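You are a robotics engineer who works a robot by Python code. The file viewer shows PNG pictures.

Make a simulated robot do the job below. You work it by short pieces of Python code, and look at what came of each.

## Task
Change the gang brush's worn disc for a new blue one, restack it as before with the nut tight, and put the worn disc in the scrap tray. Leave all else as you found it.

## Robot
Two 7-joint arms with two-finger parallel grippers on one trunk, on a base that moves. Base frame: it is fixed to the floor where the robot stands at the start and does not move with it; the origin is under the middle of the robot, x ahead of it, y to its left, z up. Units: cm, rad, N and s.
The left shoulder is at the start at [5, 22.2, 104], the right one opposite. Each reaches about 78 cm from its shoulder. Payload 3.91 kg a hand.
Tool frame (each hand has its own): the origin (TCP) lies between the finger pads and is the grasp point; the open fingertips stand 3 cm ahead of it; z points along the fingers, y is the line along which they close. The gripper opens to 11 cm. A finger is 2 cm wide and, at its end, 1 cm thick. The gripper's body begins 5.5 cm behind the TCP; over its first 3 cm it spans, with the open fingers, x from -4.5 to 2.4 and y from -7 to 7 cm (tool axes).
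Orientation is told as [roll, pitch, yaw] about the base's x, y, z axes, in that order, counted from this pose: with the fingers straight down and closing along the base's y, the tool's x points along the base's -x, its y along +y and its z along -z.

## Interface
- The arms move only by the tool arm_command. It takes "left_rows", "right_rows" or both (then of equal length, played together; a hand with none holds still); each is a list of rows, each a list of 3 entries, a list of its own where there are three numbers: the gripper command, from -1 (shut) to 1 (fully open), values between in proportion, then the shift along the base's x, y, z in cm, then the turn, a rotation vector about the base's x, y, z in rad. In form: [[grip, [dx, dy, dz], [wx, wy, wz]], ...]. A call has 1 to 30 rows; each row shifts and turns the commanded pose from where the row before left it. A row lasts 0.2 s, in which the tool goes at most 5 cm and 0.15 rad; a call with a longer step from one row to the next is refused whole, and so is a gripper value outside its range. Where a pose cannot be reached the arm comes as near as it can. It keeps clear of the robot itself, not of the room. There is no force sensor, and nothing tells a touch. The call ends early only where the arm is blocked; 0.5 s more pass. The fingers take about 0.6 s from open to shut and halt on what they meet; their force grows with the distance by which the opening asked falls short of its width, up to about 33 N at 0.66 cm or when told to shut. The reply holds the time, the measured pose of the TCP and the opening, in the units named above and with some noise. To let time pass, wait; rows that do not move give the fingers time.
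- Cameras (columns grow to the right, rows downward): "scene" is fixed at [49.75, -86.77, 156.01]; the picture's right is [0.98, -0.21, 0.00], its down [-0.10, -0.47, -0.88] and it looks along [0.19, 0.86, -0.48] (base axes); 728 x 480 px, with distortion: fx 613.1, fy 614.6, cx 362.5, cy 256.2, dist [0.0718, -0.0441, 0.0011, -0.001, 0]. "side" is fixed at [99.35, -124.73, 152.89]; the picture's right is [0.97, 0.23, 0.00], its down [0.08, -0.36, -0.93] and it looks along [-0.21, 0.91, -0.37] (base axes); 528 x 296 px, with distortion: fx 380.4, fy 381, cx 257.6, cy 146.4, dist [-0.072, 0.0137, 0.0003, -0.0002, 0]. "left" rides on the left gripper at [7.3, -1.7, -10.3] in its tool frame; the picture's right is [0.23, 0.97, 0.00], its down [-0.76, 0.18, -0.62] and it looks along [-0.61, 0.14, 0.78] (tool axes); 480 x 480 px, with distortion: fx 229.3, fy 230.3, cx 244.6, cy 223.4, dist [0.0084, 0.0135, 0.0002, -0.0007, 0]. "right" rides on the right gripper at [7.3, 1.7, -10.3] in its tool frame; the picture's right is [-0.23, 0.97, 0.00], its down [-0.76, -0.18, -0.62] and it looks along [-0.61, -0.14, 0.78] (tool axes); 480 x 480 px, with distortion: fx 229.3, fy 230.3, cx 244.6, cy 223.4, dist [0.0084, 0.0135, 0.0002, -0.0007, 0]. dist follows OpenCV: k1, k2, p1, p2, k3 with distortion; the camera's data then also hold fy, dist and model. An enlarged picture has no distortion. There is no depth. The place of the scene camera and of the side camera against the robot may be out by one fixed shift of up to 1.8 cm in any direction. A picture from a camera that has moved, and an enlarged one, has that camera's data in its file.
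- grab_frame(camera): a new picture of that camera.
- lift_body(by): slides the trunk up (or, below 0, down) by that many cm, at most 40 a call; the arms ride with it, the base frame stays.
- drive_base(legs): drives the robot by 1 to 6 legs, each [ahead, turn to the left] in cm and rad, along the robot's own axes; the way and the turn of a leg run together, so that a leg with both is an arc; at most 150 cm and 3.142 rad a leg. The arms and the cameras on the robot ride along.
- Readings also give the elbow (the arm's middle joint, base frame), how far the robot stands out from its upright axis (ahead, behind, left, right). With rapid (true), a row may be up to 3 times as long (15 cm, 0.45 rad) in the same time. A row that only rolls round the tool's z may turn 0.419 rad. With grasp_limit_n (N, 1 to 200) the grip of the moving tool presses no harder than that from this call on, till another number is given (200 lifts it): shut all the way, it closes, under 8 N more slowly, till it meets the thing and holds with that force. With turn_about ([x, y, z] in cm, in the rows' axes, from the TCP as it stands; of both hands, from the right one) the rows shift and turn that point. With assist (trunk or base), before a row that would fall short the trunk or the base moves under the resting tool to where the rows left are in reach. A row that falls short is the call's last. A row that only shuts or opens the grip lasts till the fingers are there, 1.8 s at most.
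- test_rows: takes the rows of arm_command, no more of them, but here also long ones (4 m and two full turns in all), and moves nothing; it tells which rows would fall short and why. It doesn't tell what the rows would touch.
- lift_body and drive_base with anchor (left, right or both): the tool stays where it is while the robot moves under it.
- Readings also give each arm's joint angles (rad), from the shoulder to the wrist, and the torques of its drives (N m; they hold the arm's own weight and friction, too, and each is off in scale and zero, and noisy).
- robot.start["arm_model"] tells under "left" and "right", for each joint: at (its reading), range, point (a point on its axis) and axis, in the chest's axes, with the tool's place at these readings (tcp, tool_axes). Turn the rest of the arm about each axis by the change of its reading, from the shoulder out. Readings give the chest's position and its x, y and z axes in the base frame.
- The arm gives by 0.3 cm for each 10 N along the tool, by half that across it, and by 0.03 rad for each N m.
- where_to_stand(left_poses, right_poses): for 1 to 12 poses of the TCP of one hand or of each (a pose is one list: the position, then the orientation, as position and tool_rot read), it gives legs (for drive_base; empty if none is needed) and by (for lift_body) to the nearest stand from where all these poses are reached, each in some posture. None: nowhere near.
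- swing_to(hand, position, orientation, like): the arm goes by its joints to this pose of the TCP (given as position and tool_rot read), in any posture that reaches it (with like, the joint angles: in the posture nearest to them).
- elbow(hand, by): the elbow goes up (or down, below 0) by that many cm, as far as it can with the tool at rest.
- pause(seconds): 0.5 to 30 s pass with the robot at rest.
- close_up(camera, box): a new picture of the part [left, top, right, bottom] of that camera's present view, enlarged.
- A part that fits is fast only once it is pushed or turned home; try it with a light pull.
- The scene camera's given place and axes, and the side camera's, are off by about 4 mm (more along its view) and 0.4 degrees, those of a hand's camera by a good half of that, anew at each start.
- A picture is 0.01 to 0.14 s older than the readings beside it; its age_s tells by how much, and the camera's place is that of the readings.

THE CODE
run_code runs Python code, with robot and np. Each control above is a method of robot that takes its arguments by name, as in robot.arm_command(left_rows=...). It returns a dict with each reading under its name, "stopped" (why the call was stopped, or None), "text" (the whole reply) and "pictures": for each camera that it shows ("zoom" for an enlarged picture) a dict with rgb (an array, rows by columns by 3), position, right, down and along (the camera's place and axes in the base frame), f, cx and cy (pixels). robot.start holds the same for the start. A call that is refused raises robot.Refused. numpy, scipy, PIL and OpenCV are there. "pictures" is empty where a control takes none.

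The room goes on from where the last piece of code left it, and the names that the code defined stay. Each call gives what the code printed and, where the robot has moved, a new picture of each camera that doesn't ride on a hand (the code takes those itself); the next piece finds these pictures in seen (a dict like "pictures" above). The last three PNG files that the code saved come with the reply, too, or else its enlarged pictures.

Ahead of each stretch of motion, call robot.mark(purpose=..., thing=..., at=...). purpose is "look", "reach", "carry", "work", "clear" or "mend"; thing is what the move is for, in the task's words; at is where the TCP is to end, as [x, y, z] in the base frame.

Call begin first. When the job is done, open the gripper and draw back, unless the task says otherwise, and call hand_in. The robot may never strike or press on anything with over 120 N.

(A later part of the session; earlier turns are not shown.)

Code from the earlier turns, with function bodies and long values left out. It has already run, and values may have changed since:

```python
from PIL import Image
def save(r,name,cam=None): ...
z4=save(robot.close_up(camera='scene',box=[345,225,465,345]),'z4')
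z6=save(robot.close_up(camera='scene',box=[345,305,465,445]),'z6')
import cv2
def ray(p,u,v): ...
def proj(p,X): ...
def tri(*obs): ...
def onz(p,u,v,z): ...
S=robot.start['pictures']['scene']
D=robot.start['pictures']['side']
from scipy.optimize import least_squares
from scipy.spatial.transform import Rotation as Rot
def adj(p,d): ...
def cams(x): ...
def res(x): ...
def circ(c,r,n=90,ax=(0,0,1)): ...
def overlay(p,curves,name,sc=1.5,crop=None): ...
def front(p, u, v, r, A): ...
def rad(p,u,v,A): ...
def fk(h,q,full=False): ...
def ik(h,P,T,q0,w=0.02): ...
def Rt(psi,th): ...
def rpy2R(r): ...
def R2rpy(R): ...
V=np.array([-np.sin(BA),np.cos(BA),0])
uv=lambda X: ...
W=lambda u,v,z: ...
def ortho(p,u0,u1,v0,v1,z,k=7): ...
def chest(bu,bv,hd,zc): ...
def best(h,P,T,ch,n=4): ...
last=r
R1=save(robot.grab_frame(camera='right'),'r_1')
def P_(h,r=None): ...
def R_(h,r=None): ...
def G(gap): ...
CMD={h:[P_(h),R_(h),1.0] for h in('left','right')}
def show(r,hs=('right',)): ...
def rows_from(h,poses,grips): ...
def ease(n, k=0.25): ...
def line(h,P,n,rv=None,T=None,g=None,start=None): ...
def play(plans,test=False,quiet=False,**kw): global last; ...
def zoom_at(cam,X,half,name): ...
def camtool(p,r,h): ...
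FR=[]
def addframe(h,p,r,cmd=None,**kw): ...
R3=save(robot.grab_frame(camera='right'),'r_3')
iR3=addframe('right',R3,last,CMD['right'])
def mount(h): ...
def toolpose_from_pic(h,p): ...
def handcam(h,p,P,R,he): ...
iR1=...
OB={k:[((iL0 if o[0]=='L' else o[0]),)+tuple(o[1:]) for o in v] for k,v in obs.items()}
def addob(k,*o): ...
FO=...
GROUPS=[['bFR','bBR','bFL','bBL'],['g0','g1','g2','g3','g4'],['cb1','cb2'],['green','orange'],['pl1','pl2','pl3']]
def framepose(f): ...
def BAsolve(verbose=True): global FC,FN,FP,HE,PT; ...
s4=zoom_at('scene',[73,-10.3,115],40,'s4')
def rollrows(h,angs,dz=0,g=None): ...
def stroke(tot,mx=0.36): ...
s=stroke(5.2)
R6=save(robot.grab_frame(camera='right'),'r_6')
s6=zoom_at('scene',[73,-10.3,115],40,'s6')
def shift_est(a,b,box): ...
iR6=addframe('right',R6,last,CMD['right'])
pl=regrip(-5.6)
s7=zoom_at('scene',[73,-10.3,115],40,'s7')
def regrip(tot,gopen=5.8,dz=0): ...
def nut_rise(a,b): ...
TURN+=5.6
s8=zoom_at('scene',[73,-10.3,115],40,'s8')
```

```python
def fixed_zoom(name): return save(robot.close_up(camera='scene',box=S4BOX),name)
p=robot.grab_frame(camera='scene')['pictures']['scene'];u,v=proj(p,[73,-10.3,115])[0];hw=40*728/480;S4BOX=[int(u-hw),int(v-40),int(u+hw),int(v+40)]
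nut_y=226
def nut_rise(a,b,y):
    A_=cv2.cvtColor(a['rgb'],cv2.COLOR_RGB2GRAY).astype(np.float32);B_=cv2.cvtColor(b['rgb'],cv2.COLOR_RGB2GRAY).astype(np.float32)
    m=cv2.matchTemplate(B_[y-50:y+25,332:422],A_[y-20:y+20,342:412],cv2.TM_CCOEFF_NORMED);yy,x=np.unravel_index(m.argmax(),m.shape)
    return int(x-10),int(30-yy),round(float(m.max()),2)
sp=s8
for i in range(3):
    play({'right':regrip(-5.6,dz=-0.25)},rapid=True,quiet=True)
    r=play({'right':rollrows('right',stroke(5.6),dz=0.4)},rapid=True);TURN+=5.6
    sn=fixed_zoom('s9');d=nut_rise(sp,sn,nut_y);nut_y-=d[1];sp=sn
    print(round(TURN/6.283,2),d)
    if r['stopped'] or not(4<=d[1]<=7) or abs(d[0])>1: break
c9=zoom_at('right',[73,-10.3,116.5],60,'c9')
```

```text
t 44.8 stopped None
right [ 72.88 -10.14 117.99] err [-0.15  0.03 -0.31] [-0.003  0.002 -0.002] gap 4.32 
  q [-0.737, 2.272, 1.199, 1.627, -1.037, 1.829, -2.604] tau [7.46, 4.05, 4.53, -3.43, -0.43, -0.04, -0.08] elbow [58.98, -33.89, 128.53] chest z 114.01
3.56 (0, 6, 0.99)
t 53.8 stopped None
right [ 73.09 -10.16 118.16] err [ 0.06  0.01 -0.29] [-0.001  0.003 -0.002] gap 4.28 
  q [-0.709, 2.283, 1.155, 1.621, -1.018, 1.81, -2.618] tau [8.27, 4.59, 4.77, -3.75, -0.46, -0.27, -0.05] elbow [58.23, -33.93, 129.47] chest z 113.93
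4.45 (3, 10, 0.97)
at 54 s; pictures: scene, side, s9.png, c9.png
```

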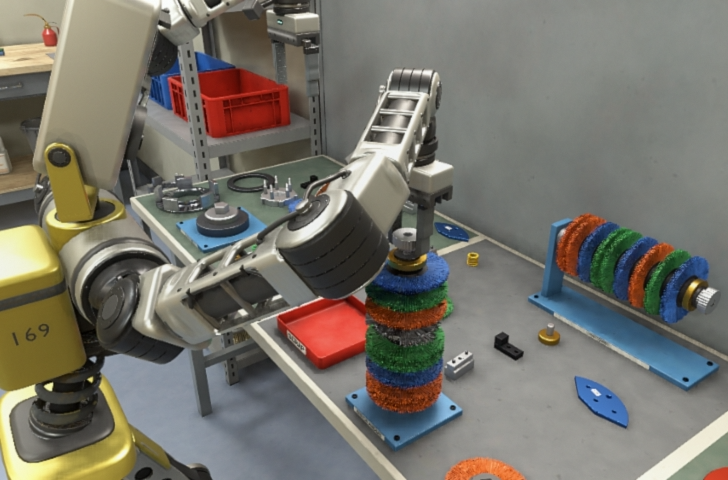

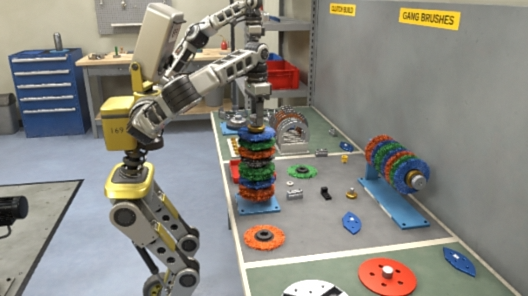

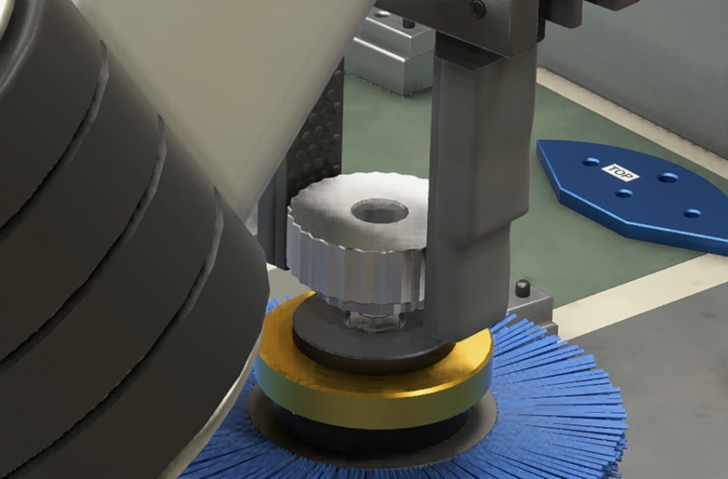

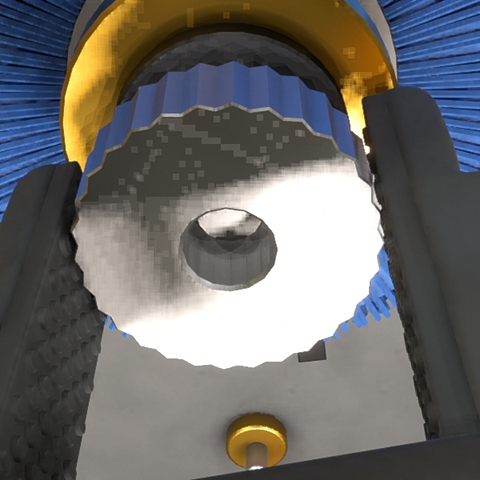

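```python
robot.mark(purpose='carry',thing='the nut',at=list(map(float,W(64,-70,87))))
NUT_FREE=[CMD['right'][0].copy(),CMD['right'][1].copy()];print(NUT_FREE[0],R2rpy(NUT_FREE[1]))
play({'right':line('right',CMD['right'][0]+[0,0,0.6],3)})
sn=fixed_zoom('s10');d=nut_rise(sp,sn,nut_y);print(d)
if d[1]>15:
    play({'right':line('right',CMD['right'][0]+[0,0,3.0],4)})
    s11=fixed_zoom('s11');d11=zoom_at('side',[73,-10.3,116],25,'d11');c11=zoom_at('right',[73,-10.3,117],70,'c11')
```

```text
[ 73.03 -10.17 118.45] [ 0.001 -0.002  0.56 ]
t 54.9 stopped None
right [ 73.1  -10.17 118.65] err [ 0.07  0.   -0.4 ] [-0.004  0.004 -0.003] gap 4.28 
  q [-0.703, 2.293, 1.155, 1.604, -1.012, 1.824, -2.623] tau [8.99, 5.22, 5.15, -4.06, -0.38, -0.78, -0.03] elbow [58.2, -33.66, 129.84] chest z 113.93
(2, 20, 0.99)
t 56.0 stopped None
right [ 73.19 -10.34 121.82] err [ 0.16 -0.17 -0.23] [-0.001 -0.004 -0.003] gap 4.28 
  q [-0.663, 2.334, 1.168, 1.52, -0.984, 1.883, -2.649] tau [8.41, 4.71, 4.56, -3.13, 0.04, 0.11, 0.03] elbow [58.37, -33.06, 130.37] chest z 113.93
at 56 s; pictures: scene, side, s11.png, d11.png, c11.png
```

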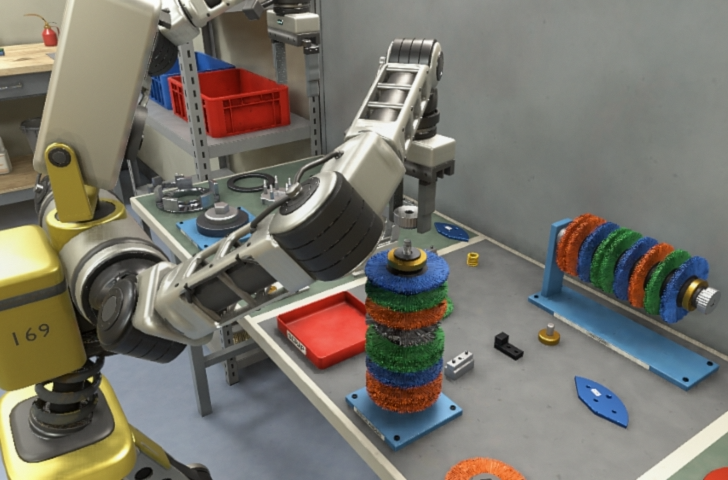

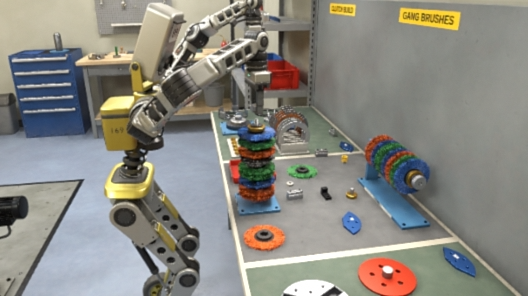

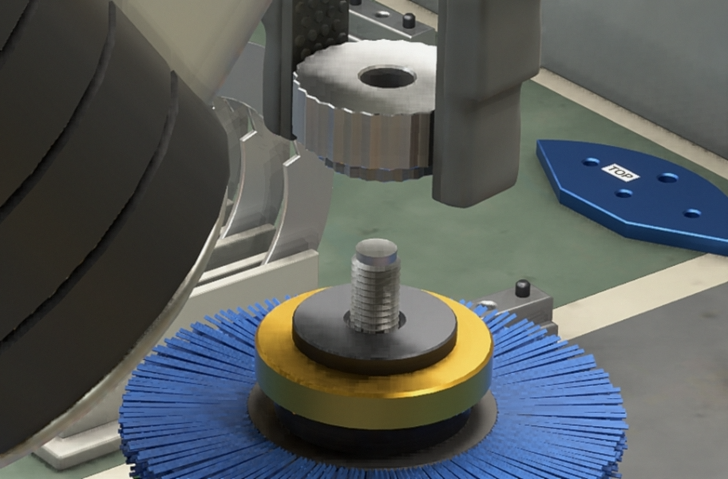

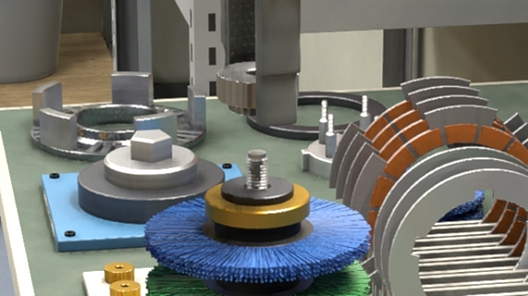

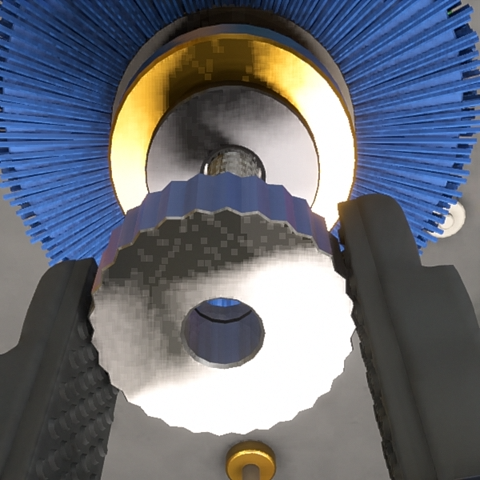

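```python
R7=save(robot.grab_frame(camera='right'),'r_7');iR7=addframe('right',R7,last,CMD['right'])
e1=save(robot.close_up(camera='right',box=[60,20,300,160]),'e1')
e2=save(robot.close_up(camera='side',box=[225,100,285,135]),'e2')
im=cv2.resize(e2['rgb'][0:200,150:380],None,fx=3,fy=3,interpolation=cv2.INTER_CUBIC);Image.fromarray(im).save('e2b.png')
Image.fromarray(cv2.resize(R6['rgb'][20:240,60:400],None,fx=3,fy=3,interpolation=cv2.INTER_CUBIC)).save('r6b.png')
```

```text
at 56 s; pictures: e2.png, e2b.png, r6b.png
```

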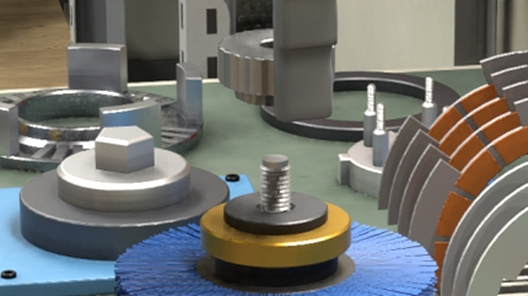

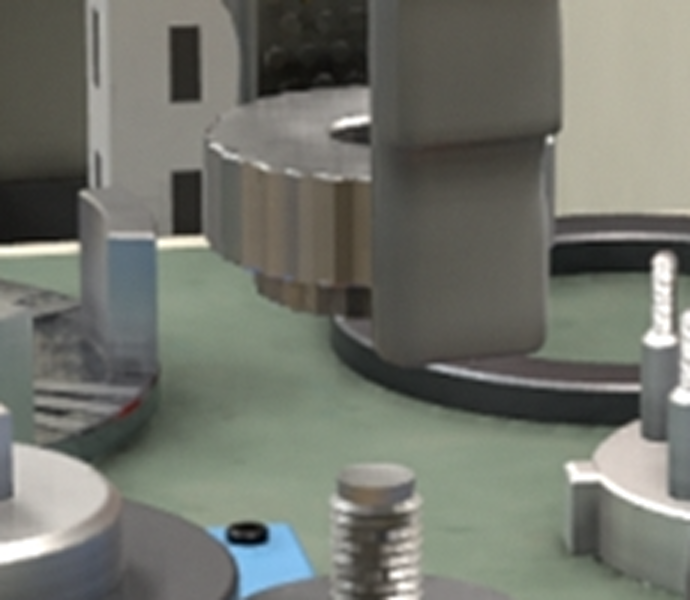

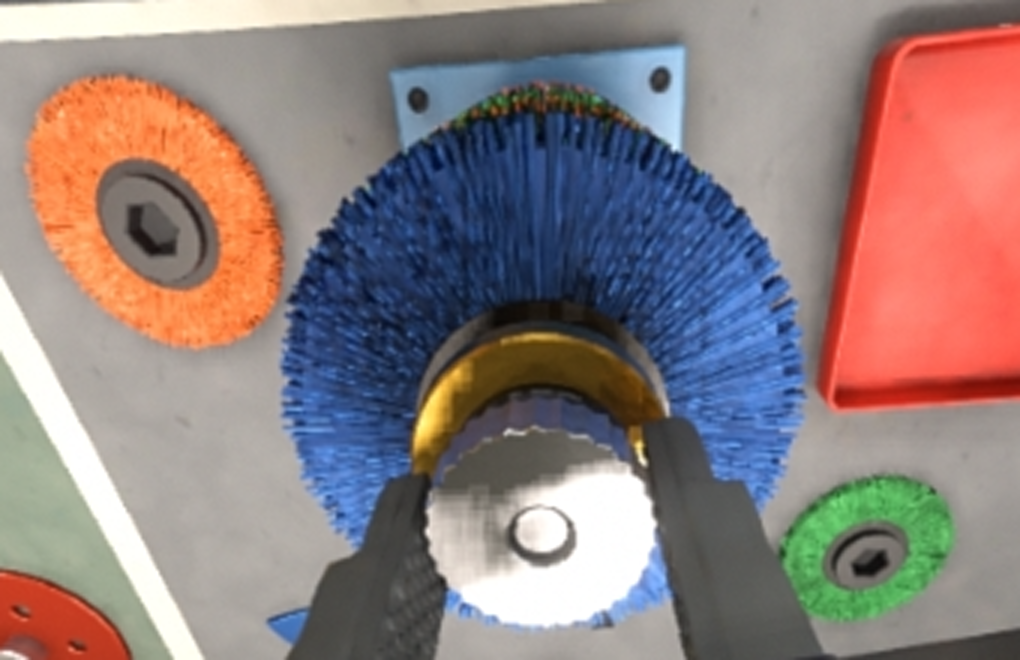

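```python
def from3(u,v,l,t,k=3): return l+(u+.5)/k-.5,t+(v+.5)/k-.5
addob('bFR',iR6,R6,*from3(418,99,60,20));addob('bFL',iR6,R6,*from3(660,78,60,20));addob('orange',iR6,R6,*from3(153,228,60,20));addob('green',iR6,R6,*from3(869,563,60,20))
addob('nut11','S',s11,388,76);addob('nut11',iR7,c11,223,333)
addob('stub','S',s11,376,246);addob('stub','D',e2,275,159.5)
OB['bFR']=[o for o in OB['bFR'] if o[0]!='D']
def crops(items,name,half=14,k=8):
    ims=[]
    for p,X in items:
        u,v=proj(p,X)[0] if len(X)==3 else X
        l,t=int(round(u))-half,int(round(v))-half
        pad=cv2.copyMakeBorder(p['rgb'],100,100,100,100,cv2.BORDER_CONSTANT)
        im=cv2.resize(pad[t+100:t+100+2*half,l+100:l+100+2*half],None,fx=k,fy=k,interpolation=cv2.INTER_CUBIC).copy()
        cv2.putText(im,'%d,%d'%(l,t),(2,12),0,.45,(255,0,255));ims.append(im)
    while len(ims)%4: ims.append(np.zeros_like(ims[0]))
    Image.fromarray(np.vstack([np.hstack(ims[i:i+4]) for i in range(0,len(ims),4)])).save(name+'.png')
crops([(R1,(93,150)),(R6,(19,36)),(R7,W(54.4,-69.3,84)),(D,W(54.4,-69.3,84.8)),(R1,(393,63)),(R3,(391,176)),(R7,W(54.4,-1,84)),(S,W(54.4,-1,84.8)),(R7,PT['bFR']),(R7,PT['bFL']),(R7,PT['orange']),(R7,PT['green'])],'cr')
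```

```text
at 56 s; pictures: cr.png
```

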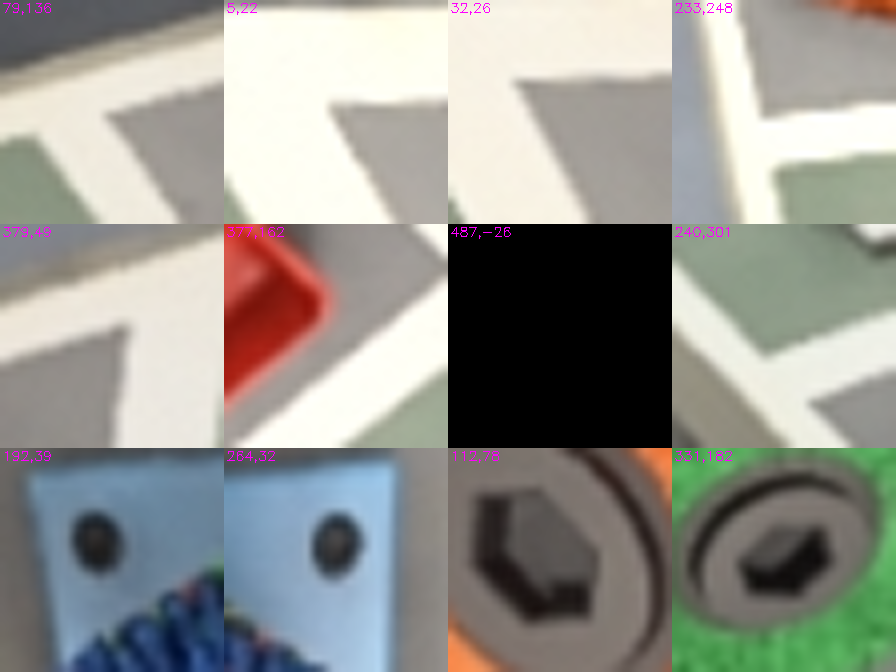

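```python
def cp(l,t,u,v,k=8): return from3(u%224,v%224,l,t,k)
addob('tR',iR1,R1,*cp(79,136,105,116));addob('tR',iR6,R6,*cp(5,22,328,103));addob('tR',iR7,R7,*cp(32,26,513,80));addob('tR','D',D,*cp(233,248,762,120))
addob('tL',iR1,R1,*cp(379,49,130,324));addob('tL',iR3,R3,*cp(377,162,447,276));addob('tL','S',S,*cp(240,301,806,404))
addob('bFR',iR7,R7,*cp(192,39,98,543));addob('bFL',iR7,R7,*cp(264,32,337,545));addob('orange',iR7,R7,*cp(112,78,534,555));addob('green',iR7,R7,*cp(331,182,786,561))
GROUPS.append(['tR','tL','tape'])
BAsolve()
```

```text
resid cb2 4 [-1.5 -0.1]
  resid g4 4 [-0.1 -1.2]
  finger right -1 1 [-1.1 -0.4]
  finger right -1 -1 [2.9 0.1]
  finger right 1 1 [-0.6  2.4]
  finger right 1 -1 [0.8 1. ]
  finger left 1 1 [ 0.4 -0.7]
  finger left 1 -1 [-0.6  1.6]
  finger left -1 1 [-0.5  0.3]
  finger left -1 -1 [-0.2 -0.3]
cost 43.79832877419602 HE {'left': array([-0.069, -0.07 ,  0.567, -0.   , -0.   ,  0.   ]), 'right': array([-0.506,  0.07 ,  0.638, -0.004,  0.004, -0.   ])} FP [-0.039  0.04   0.242] FC {'S': array([ 0.405,  0.759,  0.58 , -0.   ,  0.007,  0.002]), 'D': array([ 0.574, -0.454,  0.455, -0.004,  0.002, -0.002])}
FN [[0.02, -0.01, 0.0], [0.06, -0.01, 0.01], [-0.04, -0.0, 0.0], [-0.14, -0.0, -0.06], [0.04, 0.05, 0.0], [-0.02, -0.02, -0.02], [0.08, 0.0, 0.01], [-0.04, 0.0, -0.05]]
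bFR [ 69.885 -17.969  85.383]; bBR [ 80.691 -13.463  85.38 ]; bFL [65.332 -7.217 85.378]; nut [ 72.996 -10.262 115.806]; green [85.6   18.728 85.721]; orange [ 79.87 -29.98  85.72]; white [82.348  6.827 85.096]; cb1 [40.121 56.234 84.317]; cb2 [55.837 63.097 84.315]; dowel [85.547 -3.314 86.887]; tape [49.604 22.798 83.915]; pl1 [52.643 26.751 84.142]; pl2 [62.816 30.98  84.144]; pl3 [43.831 48.311 84.141]; g0 [54.356 30.242 85.516]; g1 [52.644 34.329 85.518]; g2 [50.951 38.622 85.517]; g3 [49.267 42.79  85.514]; g4 [47.38  46.789 85.515]; bBL [76.15  -2.618 85.384]; blue [69.01  71.557 87.416]; nut11 [ 73.106 -10.367 120.31 ]; stub [ 72.955 -10.271 115.746]; tR [ 76.905 -42.469  83.918]; tL [50.544 20.546 83.913];
at 56 s; pictures: none, as the robot has not moved
```

```python
from scipy.spatial.transform import Slerp
from scipy.ndimage import gaussian_filter1d
def path(h,wps,vmax=4.0,wmax=0.14,sm=1.5,start=None,slow_end=None,slow_start=None):
    """wps: list of (P, T or rotvec or None, gap or None). Rounded polyline, eased."""
    p,R,g=start or CMD[h];Ps=[p];Qs=[Rot.from_matrix(R)];Gs=[g]
    for P,T,gap in wps:
        P=np.array(P,float)
        rv=np.zeros(3) if T is None else (np.array(T,float) if np.ndim(T)==1 else Rot.from_matrix(T@R.T).as_rotvec())
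        g1=g if gap is None else G(gap)
        n=max(2,int(max(np.linalg.norm(P-p)/vmax,np.linalg.norm(rv)/wmax)*40))
        for a in np.arange(1,n+1)/n:
            Ps.append(p+(P-p)*a);Qs.append(Rot.from_rotvec(rv*a)*Rot.from_matrix(R));Gs.append(g+(g1-g)*a)
        R=Qs[-1].as_matrix();p=P;g=g1
    Ps=np.array(Ps);Q=np.array([q.as_quat() for q in Qs]);Gs=np.array(Gs)
    for i in range(1,len(Q)):
        if Q[i]@Q[i-1]<0: Q[i]*=-1
    sg=sm*40/2;pad=int(2.2*sg)+1
    def smo(A):
        A=np.concatenate([np.repeat(A[:1],pad,0),A,np.repeat(A[-1:],pad,0)]);B=gaussian_filter1d(A,sg,axis=0,mode='nearest',truncate=2.2);B[-1]=A[-1];return B
    Ps,Q,Gs=smo(Ps),smo(Q),smo(Gs);n=int(np.ceil((len(Ps)-1)/40));idx=np.round(np.arange(1,n+1)/n*(len(Ps)-1)).astype(int)
    return [(Ps[i],Rot.from_quat(Q[i]).as_matrix()) for i in idx],[float(np.clip(Gs[i],-1,1)) for i in idx]
def cat(*pls): return sum([list(p[0]) for p in pls],[]),sum([list(p[1]) for p in pls],[])
def endof(pl): return [pl[0][-1][0],pl[0][-1][1],pl[1][-1]]
def desc(pl):
    for (P,T),g in zip(*pl):
        z=T[:,2];print(uv(P),round(P[2],2),'tilt %.0f'%np.degrees(np.arccos(-z[2])),'psi %.0f'%np.degrees(np.arctan2(-T[0,1],T[1,1])+np.pi-2*np.pi*(np.arctan2(-T[0,1],T[1,1])>0)),'g %.2f'%g)
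NUTP=W(66,-70,87.45)
pl=path('right',[(W(63.5,-54,121.5),[0,0,-1.3],None),(NUTP+[0,0,12],[0,0,-1.9],None),(NUTP+[0,0,0.7],[0,0,-0.15],None)],vmax=4.5,wmax=0.28)
desc(pl);t=play({'right':pl},test=True)
```

```text
[ 63.3 -38.1] 122.04 tilt 0 psi -149 g -1.00
[ 63.3 -39.4] 122.0 tilt 0 psi -155 g -1.00
[ 63.3 -42.1] 121.91 tilt 0 psi -167 g -1.00
[ 63.4 -45.4] 121.79 tilt 0 psi 177 g -1.00
[ 63.4 -48.8] 121.68 tilt 0 psi 162 g -1.00
[ 63.5 -52. ] 121.3 tilt 0 psi 146 g -1.00
[ 63.7 -54.8] 119.81 tilt 0 psi 131 g -1.00
[ 64.  -57.2] 117.02 tilt 0 psi 116 g -1.00
[ 64.4 -59.5] 113.93 tilt 0 psi 100 g -1.00
[ 64.7 -61.7] 110.84 tilt 0 psi 85 g -1.00
[ 65.1 -64. ] 107.67 tilt 0 psi 69 g -1.00
[ 65.4 -66.3] 104.58 tilt 0 psi 54 g -1.00
[ 65.7 -68.4] 101.4 tilt 0 psi 40 g -1.00
[ 65.9 -69.7] 97.69 tilt 0 psi 29 g -1.00
[ 66. -70.] 93.6 tilt 0 psi 24 g -1.00
[ 66. -70.] 90.06 tilt 0 psi 22 g -1.00
[ 66. -70.] 88.38 tilt 0 psi 20 g -1.00
[ 66. -70.] 88.15 tilt 0 psi 20 g -1.00
every row is in reach
at 56 s; pictures: scene, side
```

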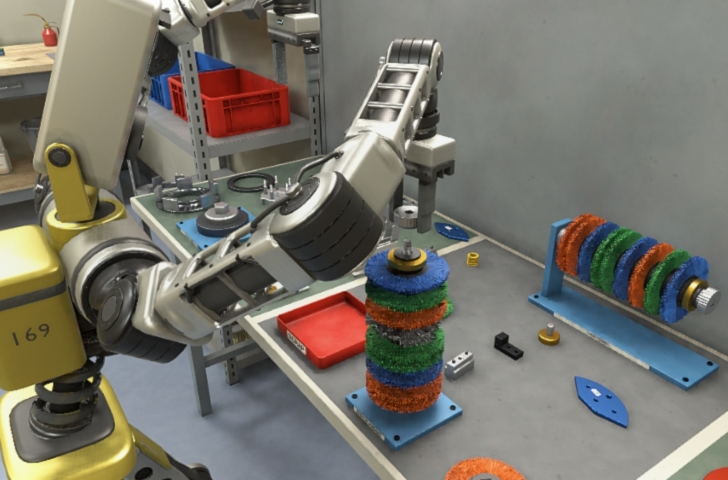

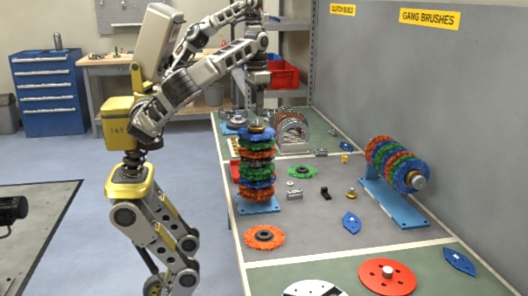

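```python
play({'right':pl},rapid=True)
R8=save(robot.grab_frame(camera='right'),'r_8');iR8=addframe('right',R8,last,CMD['right'])
c12=zoom_at('right',NUTP+[0,0,-2],80,'c12');d12=zoom_at('side',NUTP+[0,0,-2],25,'d12')
```

```text
t 60.0 stopped None
right [ 88.   -38.86  87.91] err [-0.1  -0.21 -0.24] [ 0.002 -0.001 -0.009] gap 4.28 
  q [-1.154, 2.213, 0.218, 0.885, -0.628, 1.07, -0.456] tau [8.74, 5.55, 2.64, -4.57, -0.08, -0.15, 0.03] elbow [62.18, -34.6, 119.21] chest z 113.75
at 60 s; pictures: scene, side, r_8.png, c12.png, d12.png
```

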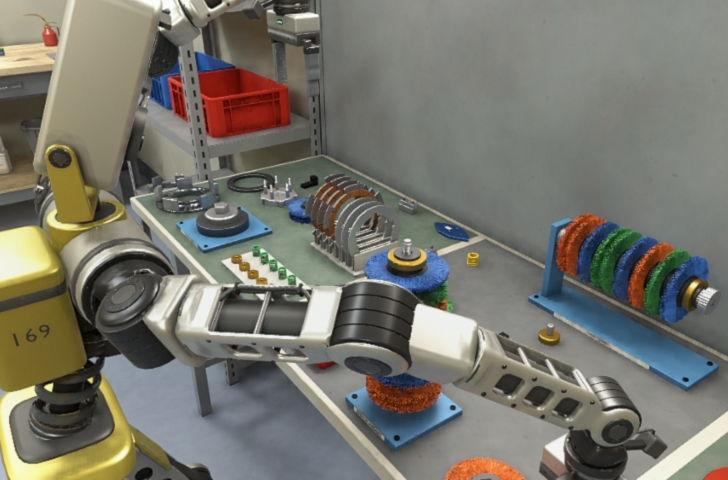

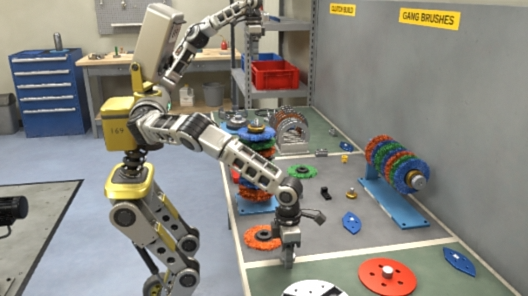

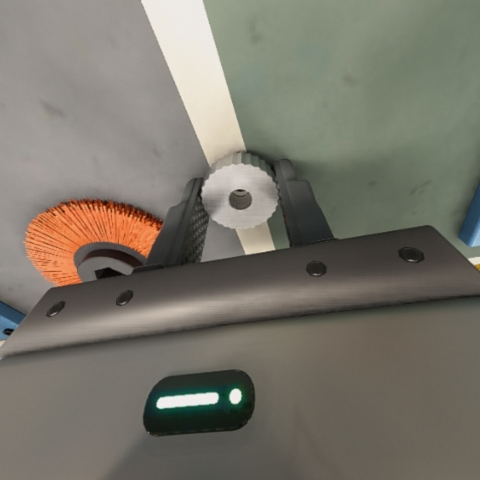

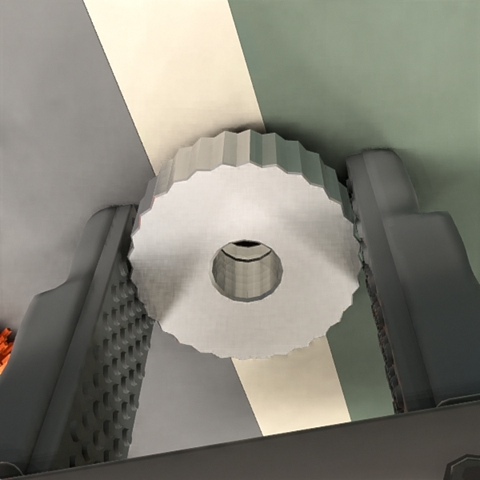

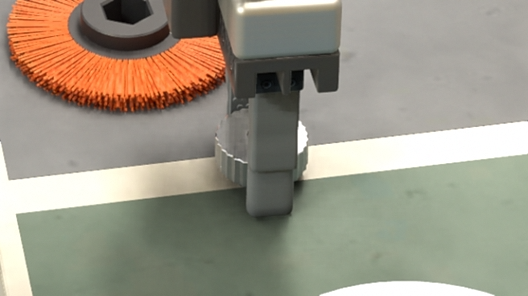

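```python
def HC(i,p=None):
    f=FR[i];P,R=framepose(f);return handcam(f['h'],p or f['p'],P,R,HE[f['h']])
def onz(p,u,v,z):
    o,d=ray(p,u,v);return (o+d*(z-o[2])/d[2])
q=HC(iR8,c12)
for z in(83.9,84.5):print(z,[round(float(onz(q,*a,z)@V),2) for a in[(84,0),(150,160),(228,0),(262,120),(259,425),(350,415)]])
q=adj(d12,FC['D']);print([round(float(onz(q,*a,83.9)@V),2) for a in[(10,181),(17,213),(500,125),(500,157)]])
play({'right':line('right',CMD['right'][0]-[0,0,0.7],3)})
d13=zoom_at('side',NUTP+[0,0,-2],25,'d13');c13=zoom_at('right',NUTP+[0,0,-2],80,'c13')
```

```text
83.9 [-68.58, -68.57, -71.08, -71.05, -68.53, -71.05]
84.5 [-68.75, -68.74, -71.14, -71.11, -68.7, -71.11]
[-68.98, -71.3, -69.11, -71.46]
t 60.9 stopped None
right [ 88.04 -38.85  87.91] err [-0.06 -0.2   0.46] [ 0.002 -0.001 -0.007] gap 4.28 
  q [-1.148, 2.306, 0.012, 0.873, -0.377, 1.026, -0.559] tau [5.83, 4.64, 1.51, -1.05, 0.27, -0.23, 0.1] elbow [63.64, -32.59, 120.4] chest z 113.87
at 61 s; pictures: scene, side, d13.png, c13.png
```

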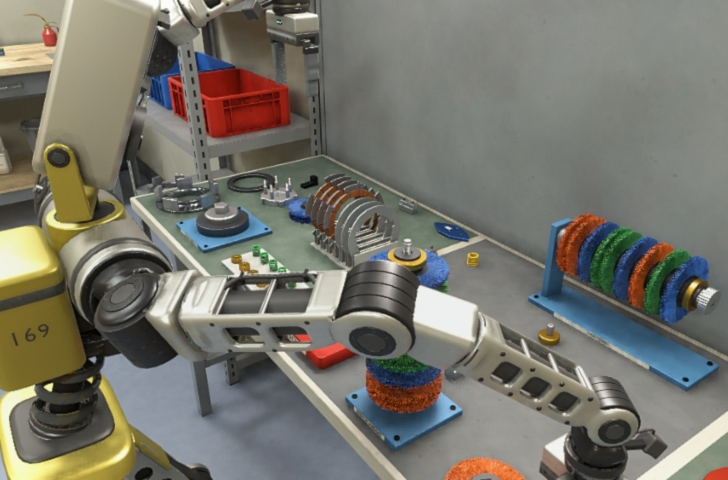

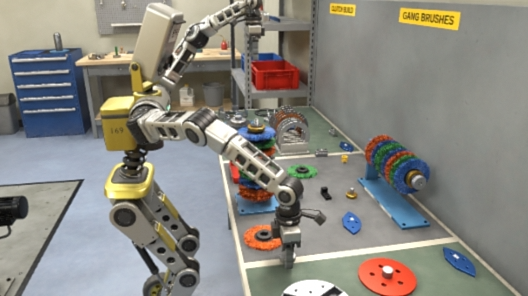

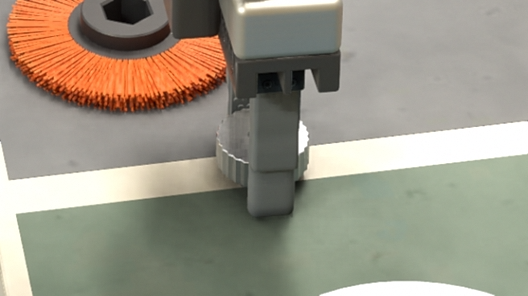

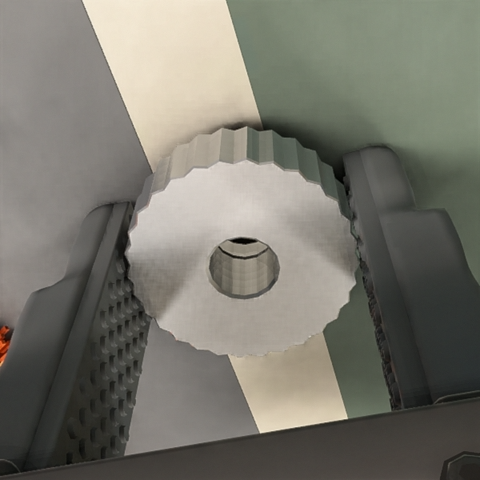

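```python
NUTPARK=[CMD['right'][0]+[0,0,0.7],CMD['right'][1].copy()]
import inspect
EXTRA=[lambda Z,fp,he:(Z('tR')-(87.92-3-fp[2]-0.05))/0.07]
src=open('/dev/null').read()
def BAsolve(verbose=True,loss='soft_l1'):
    global HE,PT,FC,FP,FN
    names=[k for k in OB if len(OB[k])>1];nf=len(FR);base=[framepose(f) for f in FR]
    X0=np.array([PT[k] if k in PT else tri(*[o[1:] for o in OB[k]])[0] for k in names])
    def unpack(x):
        fc={'S':x[3:9].copy(),'D':x[9:15].copy()};fc['S'][:3]+=x[:3];fc['D'][:3]+=x[:3]
        he={'left':x[15:21],'right':x[21:27]};fp=x[27:30];fn=x[30:30+6*nf].reshape(-1,6);X=x[30+6*nf:].reshape(-1,3)
        return fc,he,fp,fn,X
    def pj(p,pos,C,X):
        c=C.T@(X-pos);x,y=c[0]/c[2],c[1]/c[2]
        if 'dist' in p:
            k1,k2,p1,p2,k3=p['dist'];r2=x*x+y*y;s=1+k1*r2+k2*r2*r2
            x,y=x*s+2*p1*x*y+p2*(r2+2*x*x),y*s+p1*(r2+2*y*y)+2*p2*x*y
        return np.array([p['f']*x+p['cx'],p.get('fy',p['f'])*y+p['cy']])
    MM={h:mount(h) for h in('left','right')};rv=lambda v:cv2.Rodrigues(np.array(v,float))[0]
    def res(x,det=False):
        fc,he,fp,fn,X=unpack(x)
        pr=[x[:3]/1.0,x[3:6]/.3,x[6:9]/.005,x[9:12]/.3,x[12:15]/.005,x[15:18]/.2,x[18:21]/.004,x[21:24]/.2,x[24:27]/.004,fp/[.05,.15,.12],(fn/[.06,.06,.06,.0012,.0012,.0012]).ravel()];r=[]
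        mt={h:(MM[h][0]+he[h][:3],rv(he[h][3:])@MM[h][1]) for h in MM};cam={}
        for i,(b,n) in enumerate(zip(base,fn)):
            R=rv(n[3:])@b[1];m,M=mt[FR[i]['h']];cam[i]=(b[0]+n[:3]+R@m,R@M)
        for k,p in(('S',S),('D',D)): cam[k]=(p['position']+fc[k][:3],rv(fc[k][3:])@np.stack([p['right'],p['down'],p['along']],1))
        for i,k in enumerate(names):
            for cn,p,u,v in OB[k]:
                e=pj(p,*cam[cn],X[i])-[u,v];r.append(e/(0.5 if 'dist' in p else 1.3))
                if det and np.linalg.norm(r[-1])>2.2: print('  resid',k,cn,e.round(1))
        for i,p,s,xs,u,v in FO:
            h=FR[i]['h'];e=pj(p,*mt[h],np.array([xs*(1+fp[0]),s*(FR[i]['gap']/2+fp[1]),3+fp[2]]))-[u,v];r.append(e/(p['f']/400))
            if det: print('  finger',h,s,xs,e.round(1),end='')
        Z=lambda k:X[names.index(k),2]
        r=np.concatenate(r);r=np.sign(r)*np.sqrt(8*(np.sqrt(1+r*r/4)-1))
        for grp in GROUPS: pr.append(np.array([(Z(k)-Z(grp[0]))/.03 for k in grp[1:]]))
        pr.append(np.array([f(Z,fp,he) for f in EXTRA]))
        return np.concatenate(pr+[r])
    s=least_squares(res,np.r_[np.zeros(30+6*nf),X0.ravel()],method='lm',max_nfev=6000)
    FC,HE,FP,FN,X=unpack(s.x);PT=dict(zip(names,X))
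    if verbose:
        res(s.x,True);print('\ncost',s.cost,'HE',HE,'FP',FP,'FC',FC);print('FN',FN[:,:3].round(2).tolist())
        for k in names: print(k,PT[k],end='; ')
import time;t0=time.time();BAsolve();print(time.time()-t0)
```

```text
resid cb2 4 [-1.3 -0.1]
  finger right -1 1 [-1.6 -1.8]  finger right -1 -1 [ 2.3 -1.7]  finger right 1 1 [-0.3  1.2]  finger right 1 -1 [ 0.8 -0.7]  finger left 1 1 [ 0.7 -1.2]  finger left 1 -1 [-0.4  1.1]  finger left -1 1 [-0.1  0.1]  finger left -1 -1 [ 0.2 -0.5]
cost 30.44692852503626 HE {'left': array([ 0.034, -0.083,  0.094,  0.   , -0.002,  0.001]), 'right': array([-0.379,  0.099,  0.135, -0.003,  0.001, -0.001])} FP [-0.027  0.104 -0.08 ] FC {'S': array([0.522, 0.799, 0.167, 0.009, 0.006, 0.003]), 'D': array([ 0.5  ,  0.516,  0.239, -0.   ,  0.004, -0.001])}
FN [[-0.05, -0.02, 0.02], [0.06, 0.02, 0.03], [-0.03, -0.01, -0.03], [0.01, -0.01, 0.01], [0.02, 0.0, -0.01], [-0.02, 0.01, 0.0], [0.06, 0.0, 0.04], [-0.04, -0.0, -0.03], [0.0, -0.0, 0.0]]
bFR [ 69.837 -17.909  86.27 ]; bBR [ 80.556 -13.419  86.267]; bFL [65.314 -7.229 86.268]; nut [ 72.963 -10.272 116.293]; green [85.451 18.57  86.594]; orange [ 79.763 -29.847  86.59 ]; white [82.171  6.744 86.034]; cb1 [40.381 55.352 85.942]; cb2 [55.75  62.102 85.941]; dowel [85.367 -3.351 87.844]; tape [49.671 22.683 84.907]; pl1 [52.651 26.449 85.455]; pl2 [62.777 30.675 85.453]; pl3 [43.97  47.753 85.459]; g0 [54.347 29.911 86.805]; g1 [52.666 33.939 86.805]; g2 [50.995 38.189 86.807]; g3 [49.332 42.319 86.806]; g4 [47.565 46.376 86.802]; bBL [76.044 -2.667 86.273]; blue [68.724 70.582 88.657]; nut11 [ 73.057 -10.383 120.779]; stub [ 72.918 -10.259 116.259]; tR [ 76.795 -42.151  84.91 ]; tL [50.619 20.319 84.904]; 4.414590358734131
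at 61 s; pictures: none, as the robot has not moved
```

```python
A=(PT['nut'][:2]+PT['stub'][:2])/2;print(A,uv(A))
q=adj(s11,FC['S']);q2=adj(e2,FC['D'])
for n,a,b in [('washer',(292,322),(457,322)),('collar',(255,345),(494,345)),('flange',(248,402),(498,402))]: print(n,rad(q,*a,A),rad(q,*b,A))
print('washer',front(q,374,362,2.0,A),front(q,374,375,2.0,A),'collar',front(q,374,396,2.88,A),front(q,374,429,2.88,A),'hub bottom',front(q,374,454,2.3,A),'flange',front(q,374,469,3.05,A))
print('side washer',front(q2,275,223,2.0,A),front(q2,275,233,2.0,A),'collar',front(q2,275,243,2.88,A),front(q2,275,266,2.88,A),'hub',front(q2,275,283,2.3,A))
q=adj(z4,FC['S']);print('rims',[front(q,372,v,6.2,A) for v in (255,277,327,348,396,416)])
q=adj(z6,FC['S']);print('rims2',[front(q,362,v,6.2,A) for v in (68,85,183,200,214,232,268,285,322,340,352,370)])
C=lambda z,r:circ([A[0],A[1],z],r)
overlay(adj(s11,FC['S']),[C(116.25,.5),C(114.3,2),C(113.9,2.88),C(112.95,2.88),C(112.1,3.05)],'ov1',sc=2,crop=(200,200,560,479))
overlay(adj(e2,FC['D']),[C(116.25,.5),C(114.3,2),C(113.9,2.88),C(112.95,2.88),C(112.1,3.05)],'ov2',sc=3,crop=(150,130,400,296))
overlay(HC(iR7,c11),[C(116.25,.5),C(114.3,2),C(113.9,2.88),C(112.95,2.88),C(112.1,3.05)],'ov3',sc=2,crop=(50,0,430,300))
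```

```text
[ 72.94  -10.266] [ 63.1 -37.9]
washer (np.float64(1.99), np.float64(114.17)) (np.float64(1.99), np.float64(114.31))
collar (np.float64(2.88), np.float64(113.54)) (np.float64(2.91), np.float64(113.74))
flange (np.float64(3.04), np.float64(111.95)) (np.float64(3.07), np.float64(112.17))
washer 114.2 113.85 collar 113.77 112.87 hub bottom 111.85 flange 111.87
side washer 114.34 113.94 collar 113.85 112.93 hub 112.04
rims [np.float64(111.88), np.float64(110.98), np.float64(108.92), np.float64(108.04), np.float64(105.99), np.float64(105.13)]
rims2 [np.float64(105.89), np.float64(105.04), np.float64(99.97), np.float64(99.06), np.float64(98.3), np.float64(97.32), np.float64(95.34), np.float64(94.38), np.float64(92.27), np.float64(91.23), np.float64(90.53), np.float64(89.47)]
at 61 s; pictures: ov1.png, ov2.png, ov3.png
```

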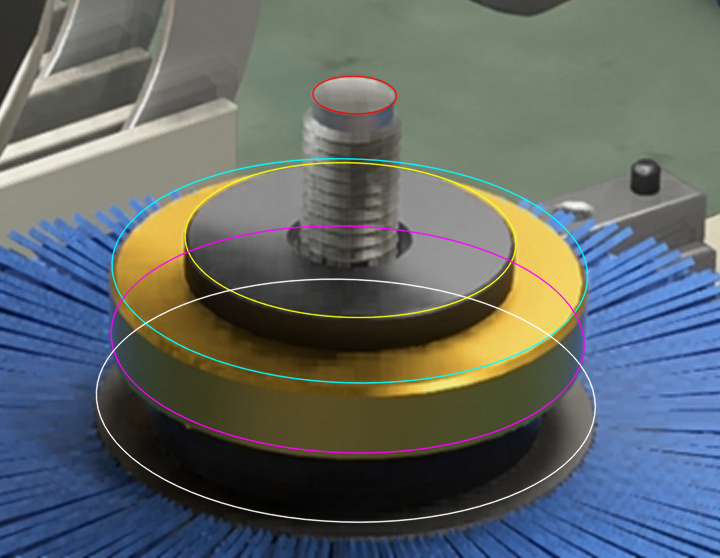

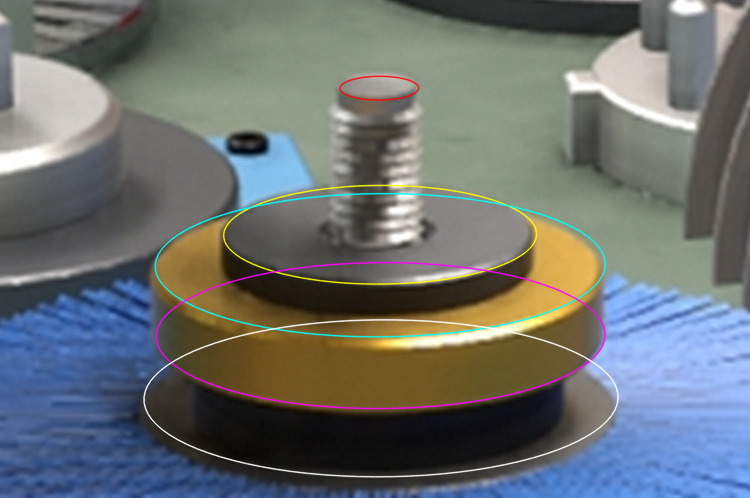

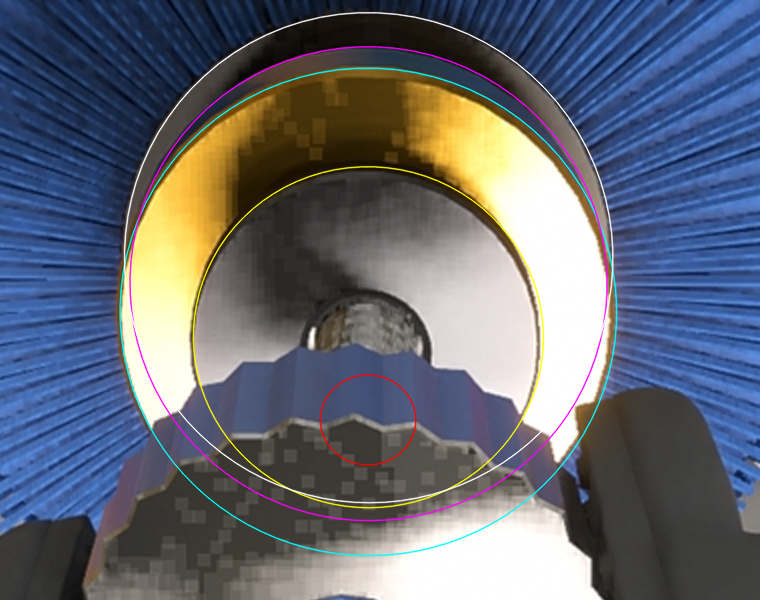

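```python
KT=np.array([-0.97,0,2.92])
def TK(K,T): return np.array(K,float)-T@KT
def fwd(psi): return np.array([np.cos(np.radians(psi)),np.sin(np.radians(psi)),0])
def boxpts(x,y,z,n=4): return np.stack(np.meshgrid(np.linspace(*x,n),np.linspace(*y,n),np.linspace(*z,n)),-1).reshape(-1,3)
def handpts(h,gap):
    s=1 if h=='right' else -1
    return {'fing':np.vstack([boxpts((-1,1),(k*gap/2,k*(gap/2+1.1)),(-5.5,3)) for k in(-1,1)]),
      'body':np.vstack([boxpts((-4.5,2.4),(-7,7),(-8.5,-5.5),7),boxpts((-5,4.5),(-5.5,5.5),(-23,-8.5),7),boxpts((5.5,11),(0,3.7*s),(-14,-9))])}
def cyl_d(X,c,r,ztop):
    dr=np.linalg.norm(X[:,:2]-np.array(c)[:2],axis=1)-r;dz=X[:,2]-ztop
    return np.where((dr>0)&(dz>0),np.hypot(dr,dz),np.maximum(dr,dz)).min()
def clear(h,pl,obst,held=None):
    out={}
    for (P,T),g in zip(*pl):
        parts={k:P+v@T.T for k,v in handpts(h,(g+1)*5.5 if g>-.99 else 4.5).items()}
        if held: parts['held']=circ(P+T@KT+[0,0,held[1]],held[0],24)
        for k,X in parts.items():
            for n,(c,r,zt) in obst.items():
                out[k,n]=min(out.get((k,n),99),round(float(cyl_d(X,c,r,zt)),1))
    print({k:v for k,v in out.items() if v<4})
OBST={'stack':(A,6.3,111.95),'arbor':(A,1.3,116.3),'nut':(NUTP,2.2,86.9),'ospare':(PT['orange'],6.2,86.7),'table':(A,500,84.9)}
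PSI=53;TA=Rt(PSI,45);A3=np.array([A[0],A[1],0])
OFF={'right':np.array([0.03,-0.17,-0.18]),'left':np.zeros(3)}   # reading minus command in free air
def KA(z,psi=PSI,ahead=0.05): return A3+fwd(psi)*ahead+[0,0,z]
p0,R0_,_=CMD['right']
rel=([(p0+[0,0,0.45],R0_),(p0+[0,0,0.7],R0_)],[G(6.5),G(6.5)])
pre=TK(KA(113.03)-fwd(PSI)*1.0+[0,0,2.0],TA)-OFF['right']
pl=cat(rel,path('right',[(p0+[0,0,7],None,7),(W(60,-60,112),Rt(40,25),8),(pre-fwd(PSI)*7+[0,0,3],TA,8),(pre,TA,8)],vmax=4.6,start=endof(rel)))
desc(pl);clear('right',pl,OBST);t=play({'right':pl},test=True)
```

```text
[ 66. -70.] 87.9 tilt 0 psi 20 g 0.18
[ 66. -70.] 88.15 tilt 0 psi 20 g 0.18
[ 66. -70.] 88.39 tilt 0 psi 20 g 0.19
[ 66. -70.] 90.11 tilt 0 psi 20 g 0.21
[ 65.7 -69.5] 93.61 tilt 1 psi 21 g 0.26
[ 64.9 -68.2] 97.48 tilt 5 psi 24 g 0.30
[ 63.7 -66.1] 101.26 tilt 10 psi 28 g 0.34
[ 62.4 -64. ] 104.9 tilt 15 psi 32 g 0.38
[ 61.2 -61.9] 108.5 tilt 20 psi 36 g 0.42
[ 60.  -59.3] 111.64 tilt 25 psi 40 g 0.44
[ 58.9 -55.9] 114.05 tilt 30 psi 43 g 0.45
[ 57.8 -52.1] 116.02 tilt 34 psi 46 g 0.45
[ 56.7 -48.3] 117.95 tilt 38 psi 49 g 0.45
[ 56.1 -44.6] 119.57 tilt 42 psi 51 g 0.45
[ 57.2 -41.7] 119.73 tilt 45 psi 53 g 0.45
[ 59.6 -39.8] 118.72 tilt 45 psi 53 g 0.45
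[ 61.  -39.1] 118.06 tilt 45 psi 53 g 0.45
[ 61.2 -38.9] 117.96 tilt 45 psi 53 g 0.45
{('fing', 'stack'): 3.2, ('fing', 'arbor'): 2.6, ('fing', 'nut'): 1.1, ('fing', 'ospare'): 1.5, ('fing', 'table'): -0.0}
every row is in reach
at 61 s; pictures: scene, side
```

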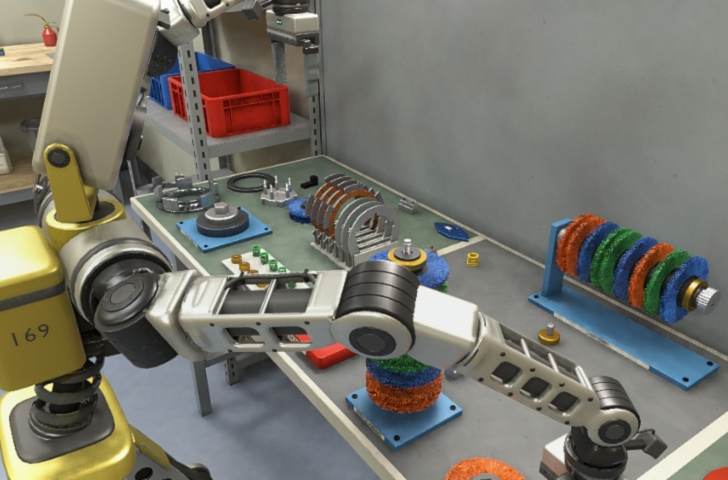

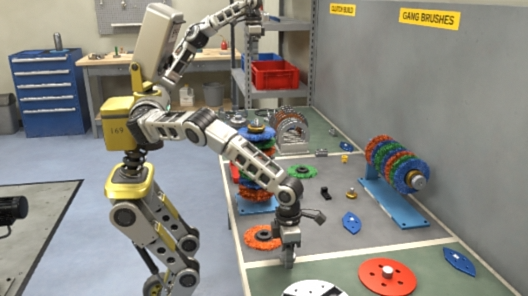

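```python
robot.mark(purpose='reach',thing='the brass collar with its washer',at=list(map(float,TK(KA(113.03),TA))))
rel=([(p0+[0,0,0.55],R0_),(p0+[0,0,0.55],R0_)],[-1,G(6.5)])
pl=cat(rel,path('right',[(p0+[0,0,7],None,7),(W(60,-60,112),Rt(40,25),8),(pre-fwd(PSI)*7+[0,0,3],TA,8),(pre,TA,8)],vmax=4.6,start=endof(rel)))
play({'right':pl})
R9=save(robot.grab_frame(camera='right'),'r_9');iR9=addframe('right',R9,last,CMD['right'])
c14=zoom_at('right',[*A,114],70,'c14');d14=zoom_at('side',[*A,114],25,'d14')
overlay(HC(iR9,c14),[C(116.25,.5),C(114.27,2),C(113.87,2.88),C(111.95,3.05)],'ov1',sc=2)
```

```text
t 65.0 stopped None
right [ 71.43 -11.9  117.94] err [-0.08  0.06 -0.02] [ 0.001  0.009 -0.005] gap 8.01 
  q [0.319, 2.349, -0.079, 2.152, -0.553, 0.665, -0.318] tau [3.32, 5.99, 3.63, -4.52, 0.04, -0.9, 0.01] elbow [40.98, -40.68, 134.12] chest z 114.04
at 65 s; pictures: scene, side, c14.png, d14.png, ov1.png
```

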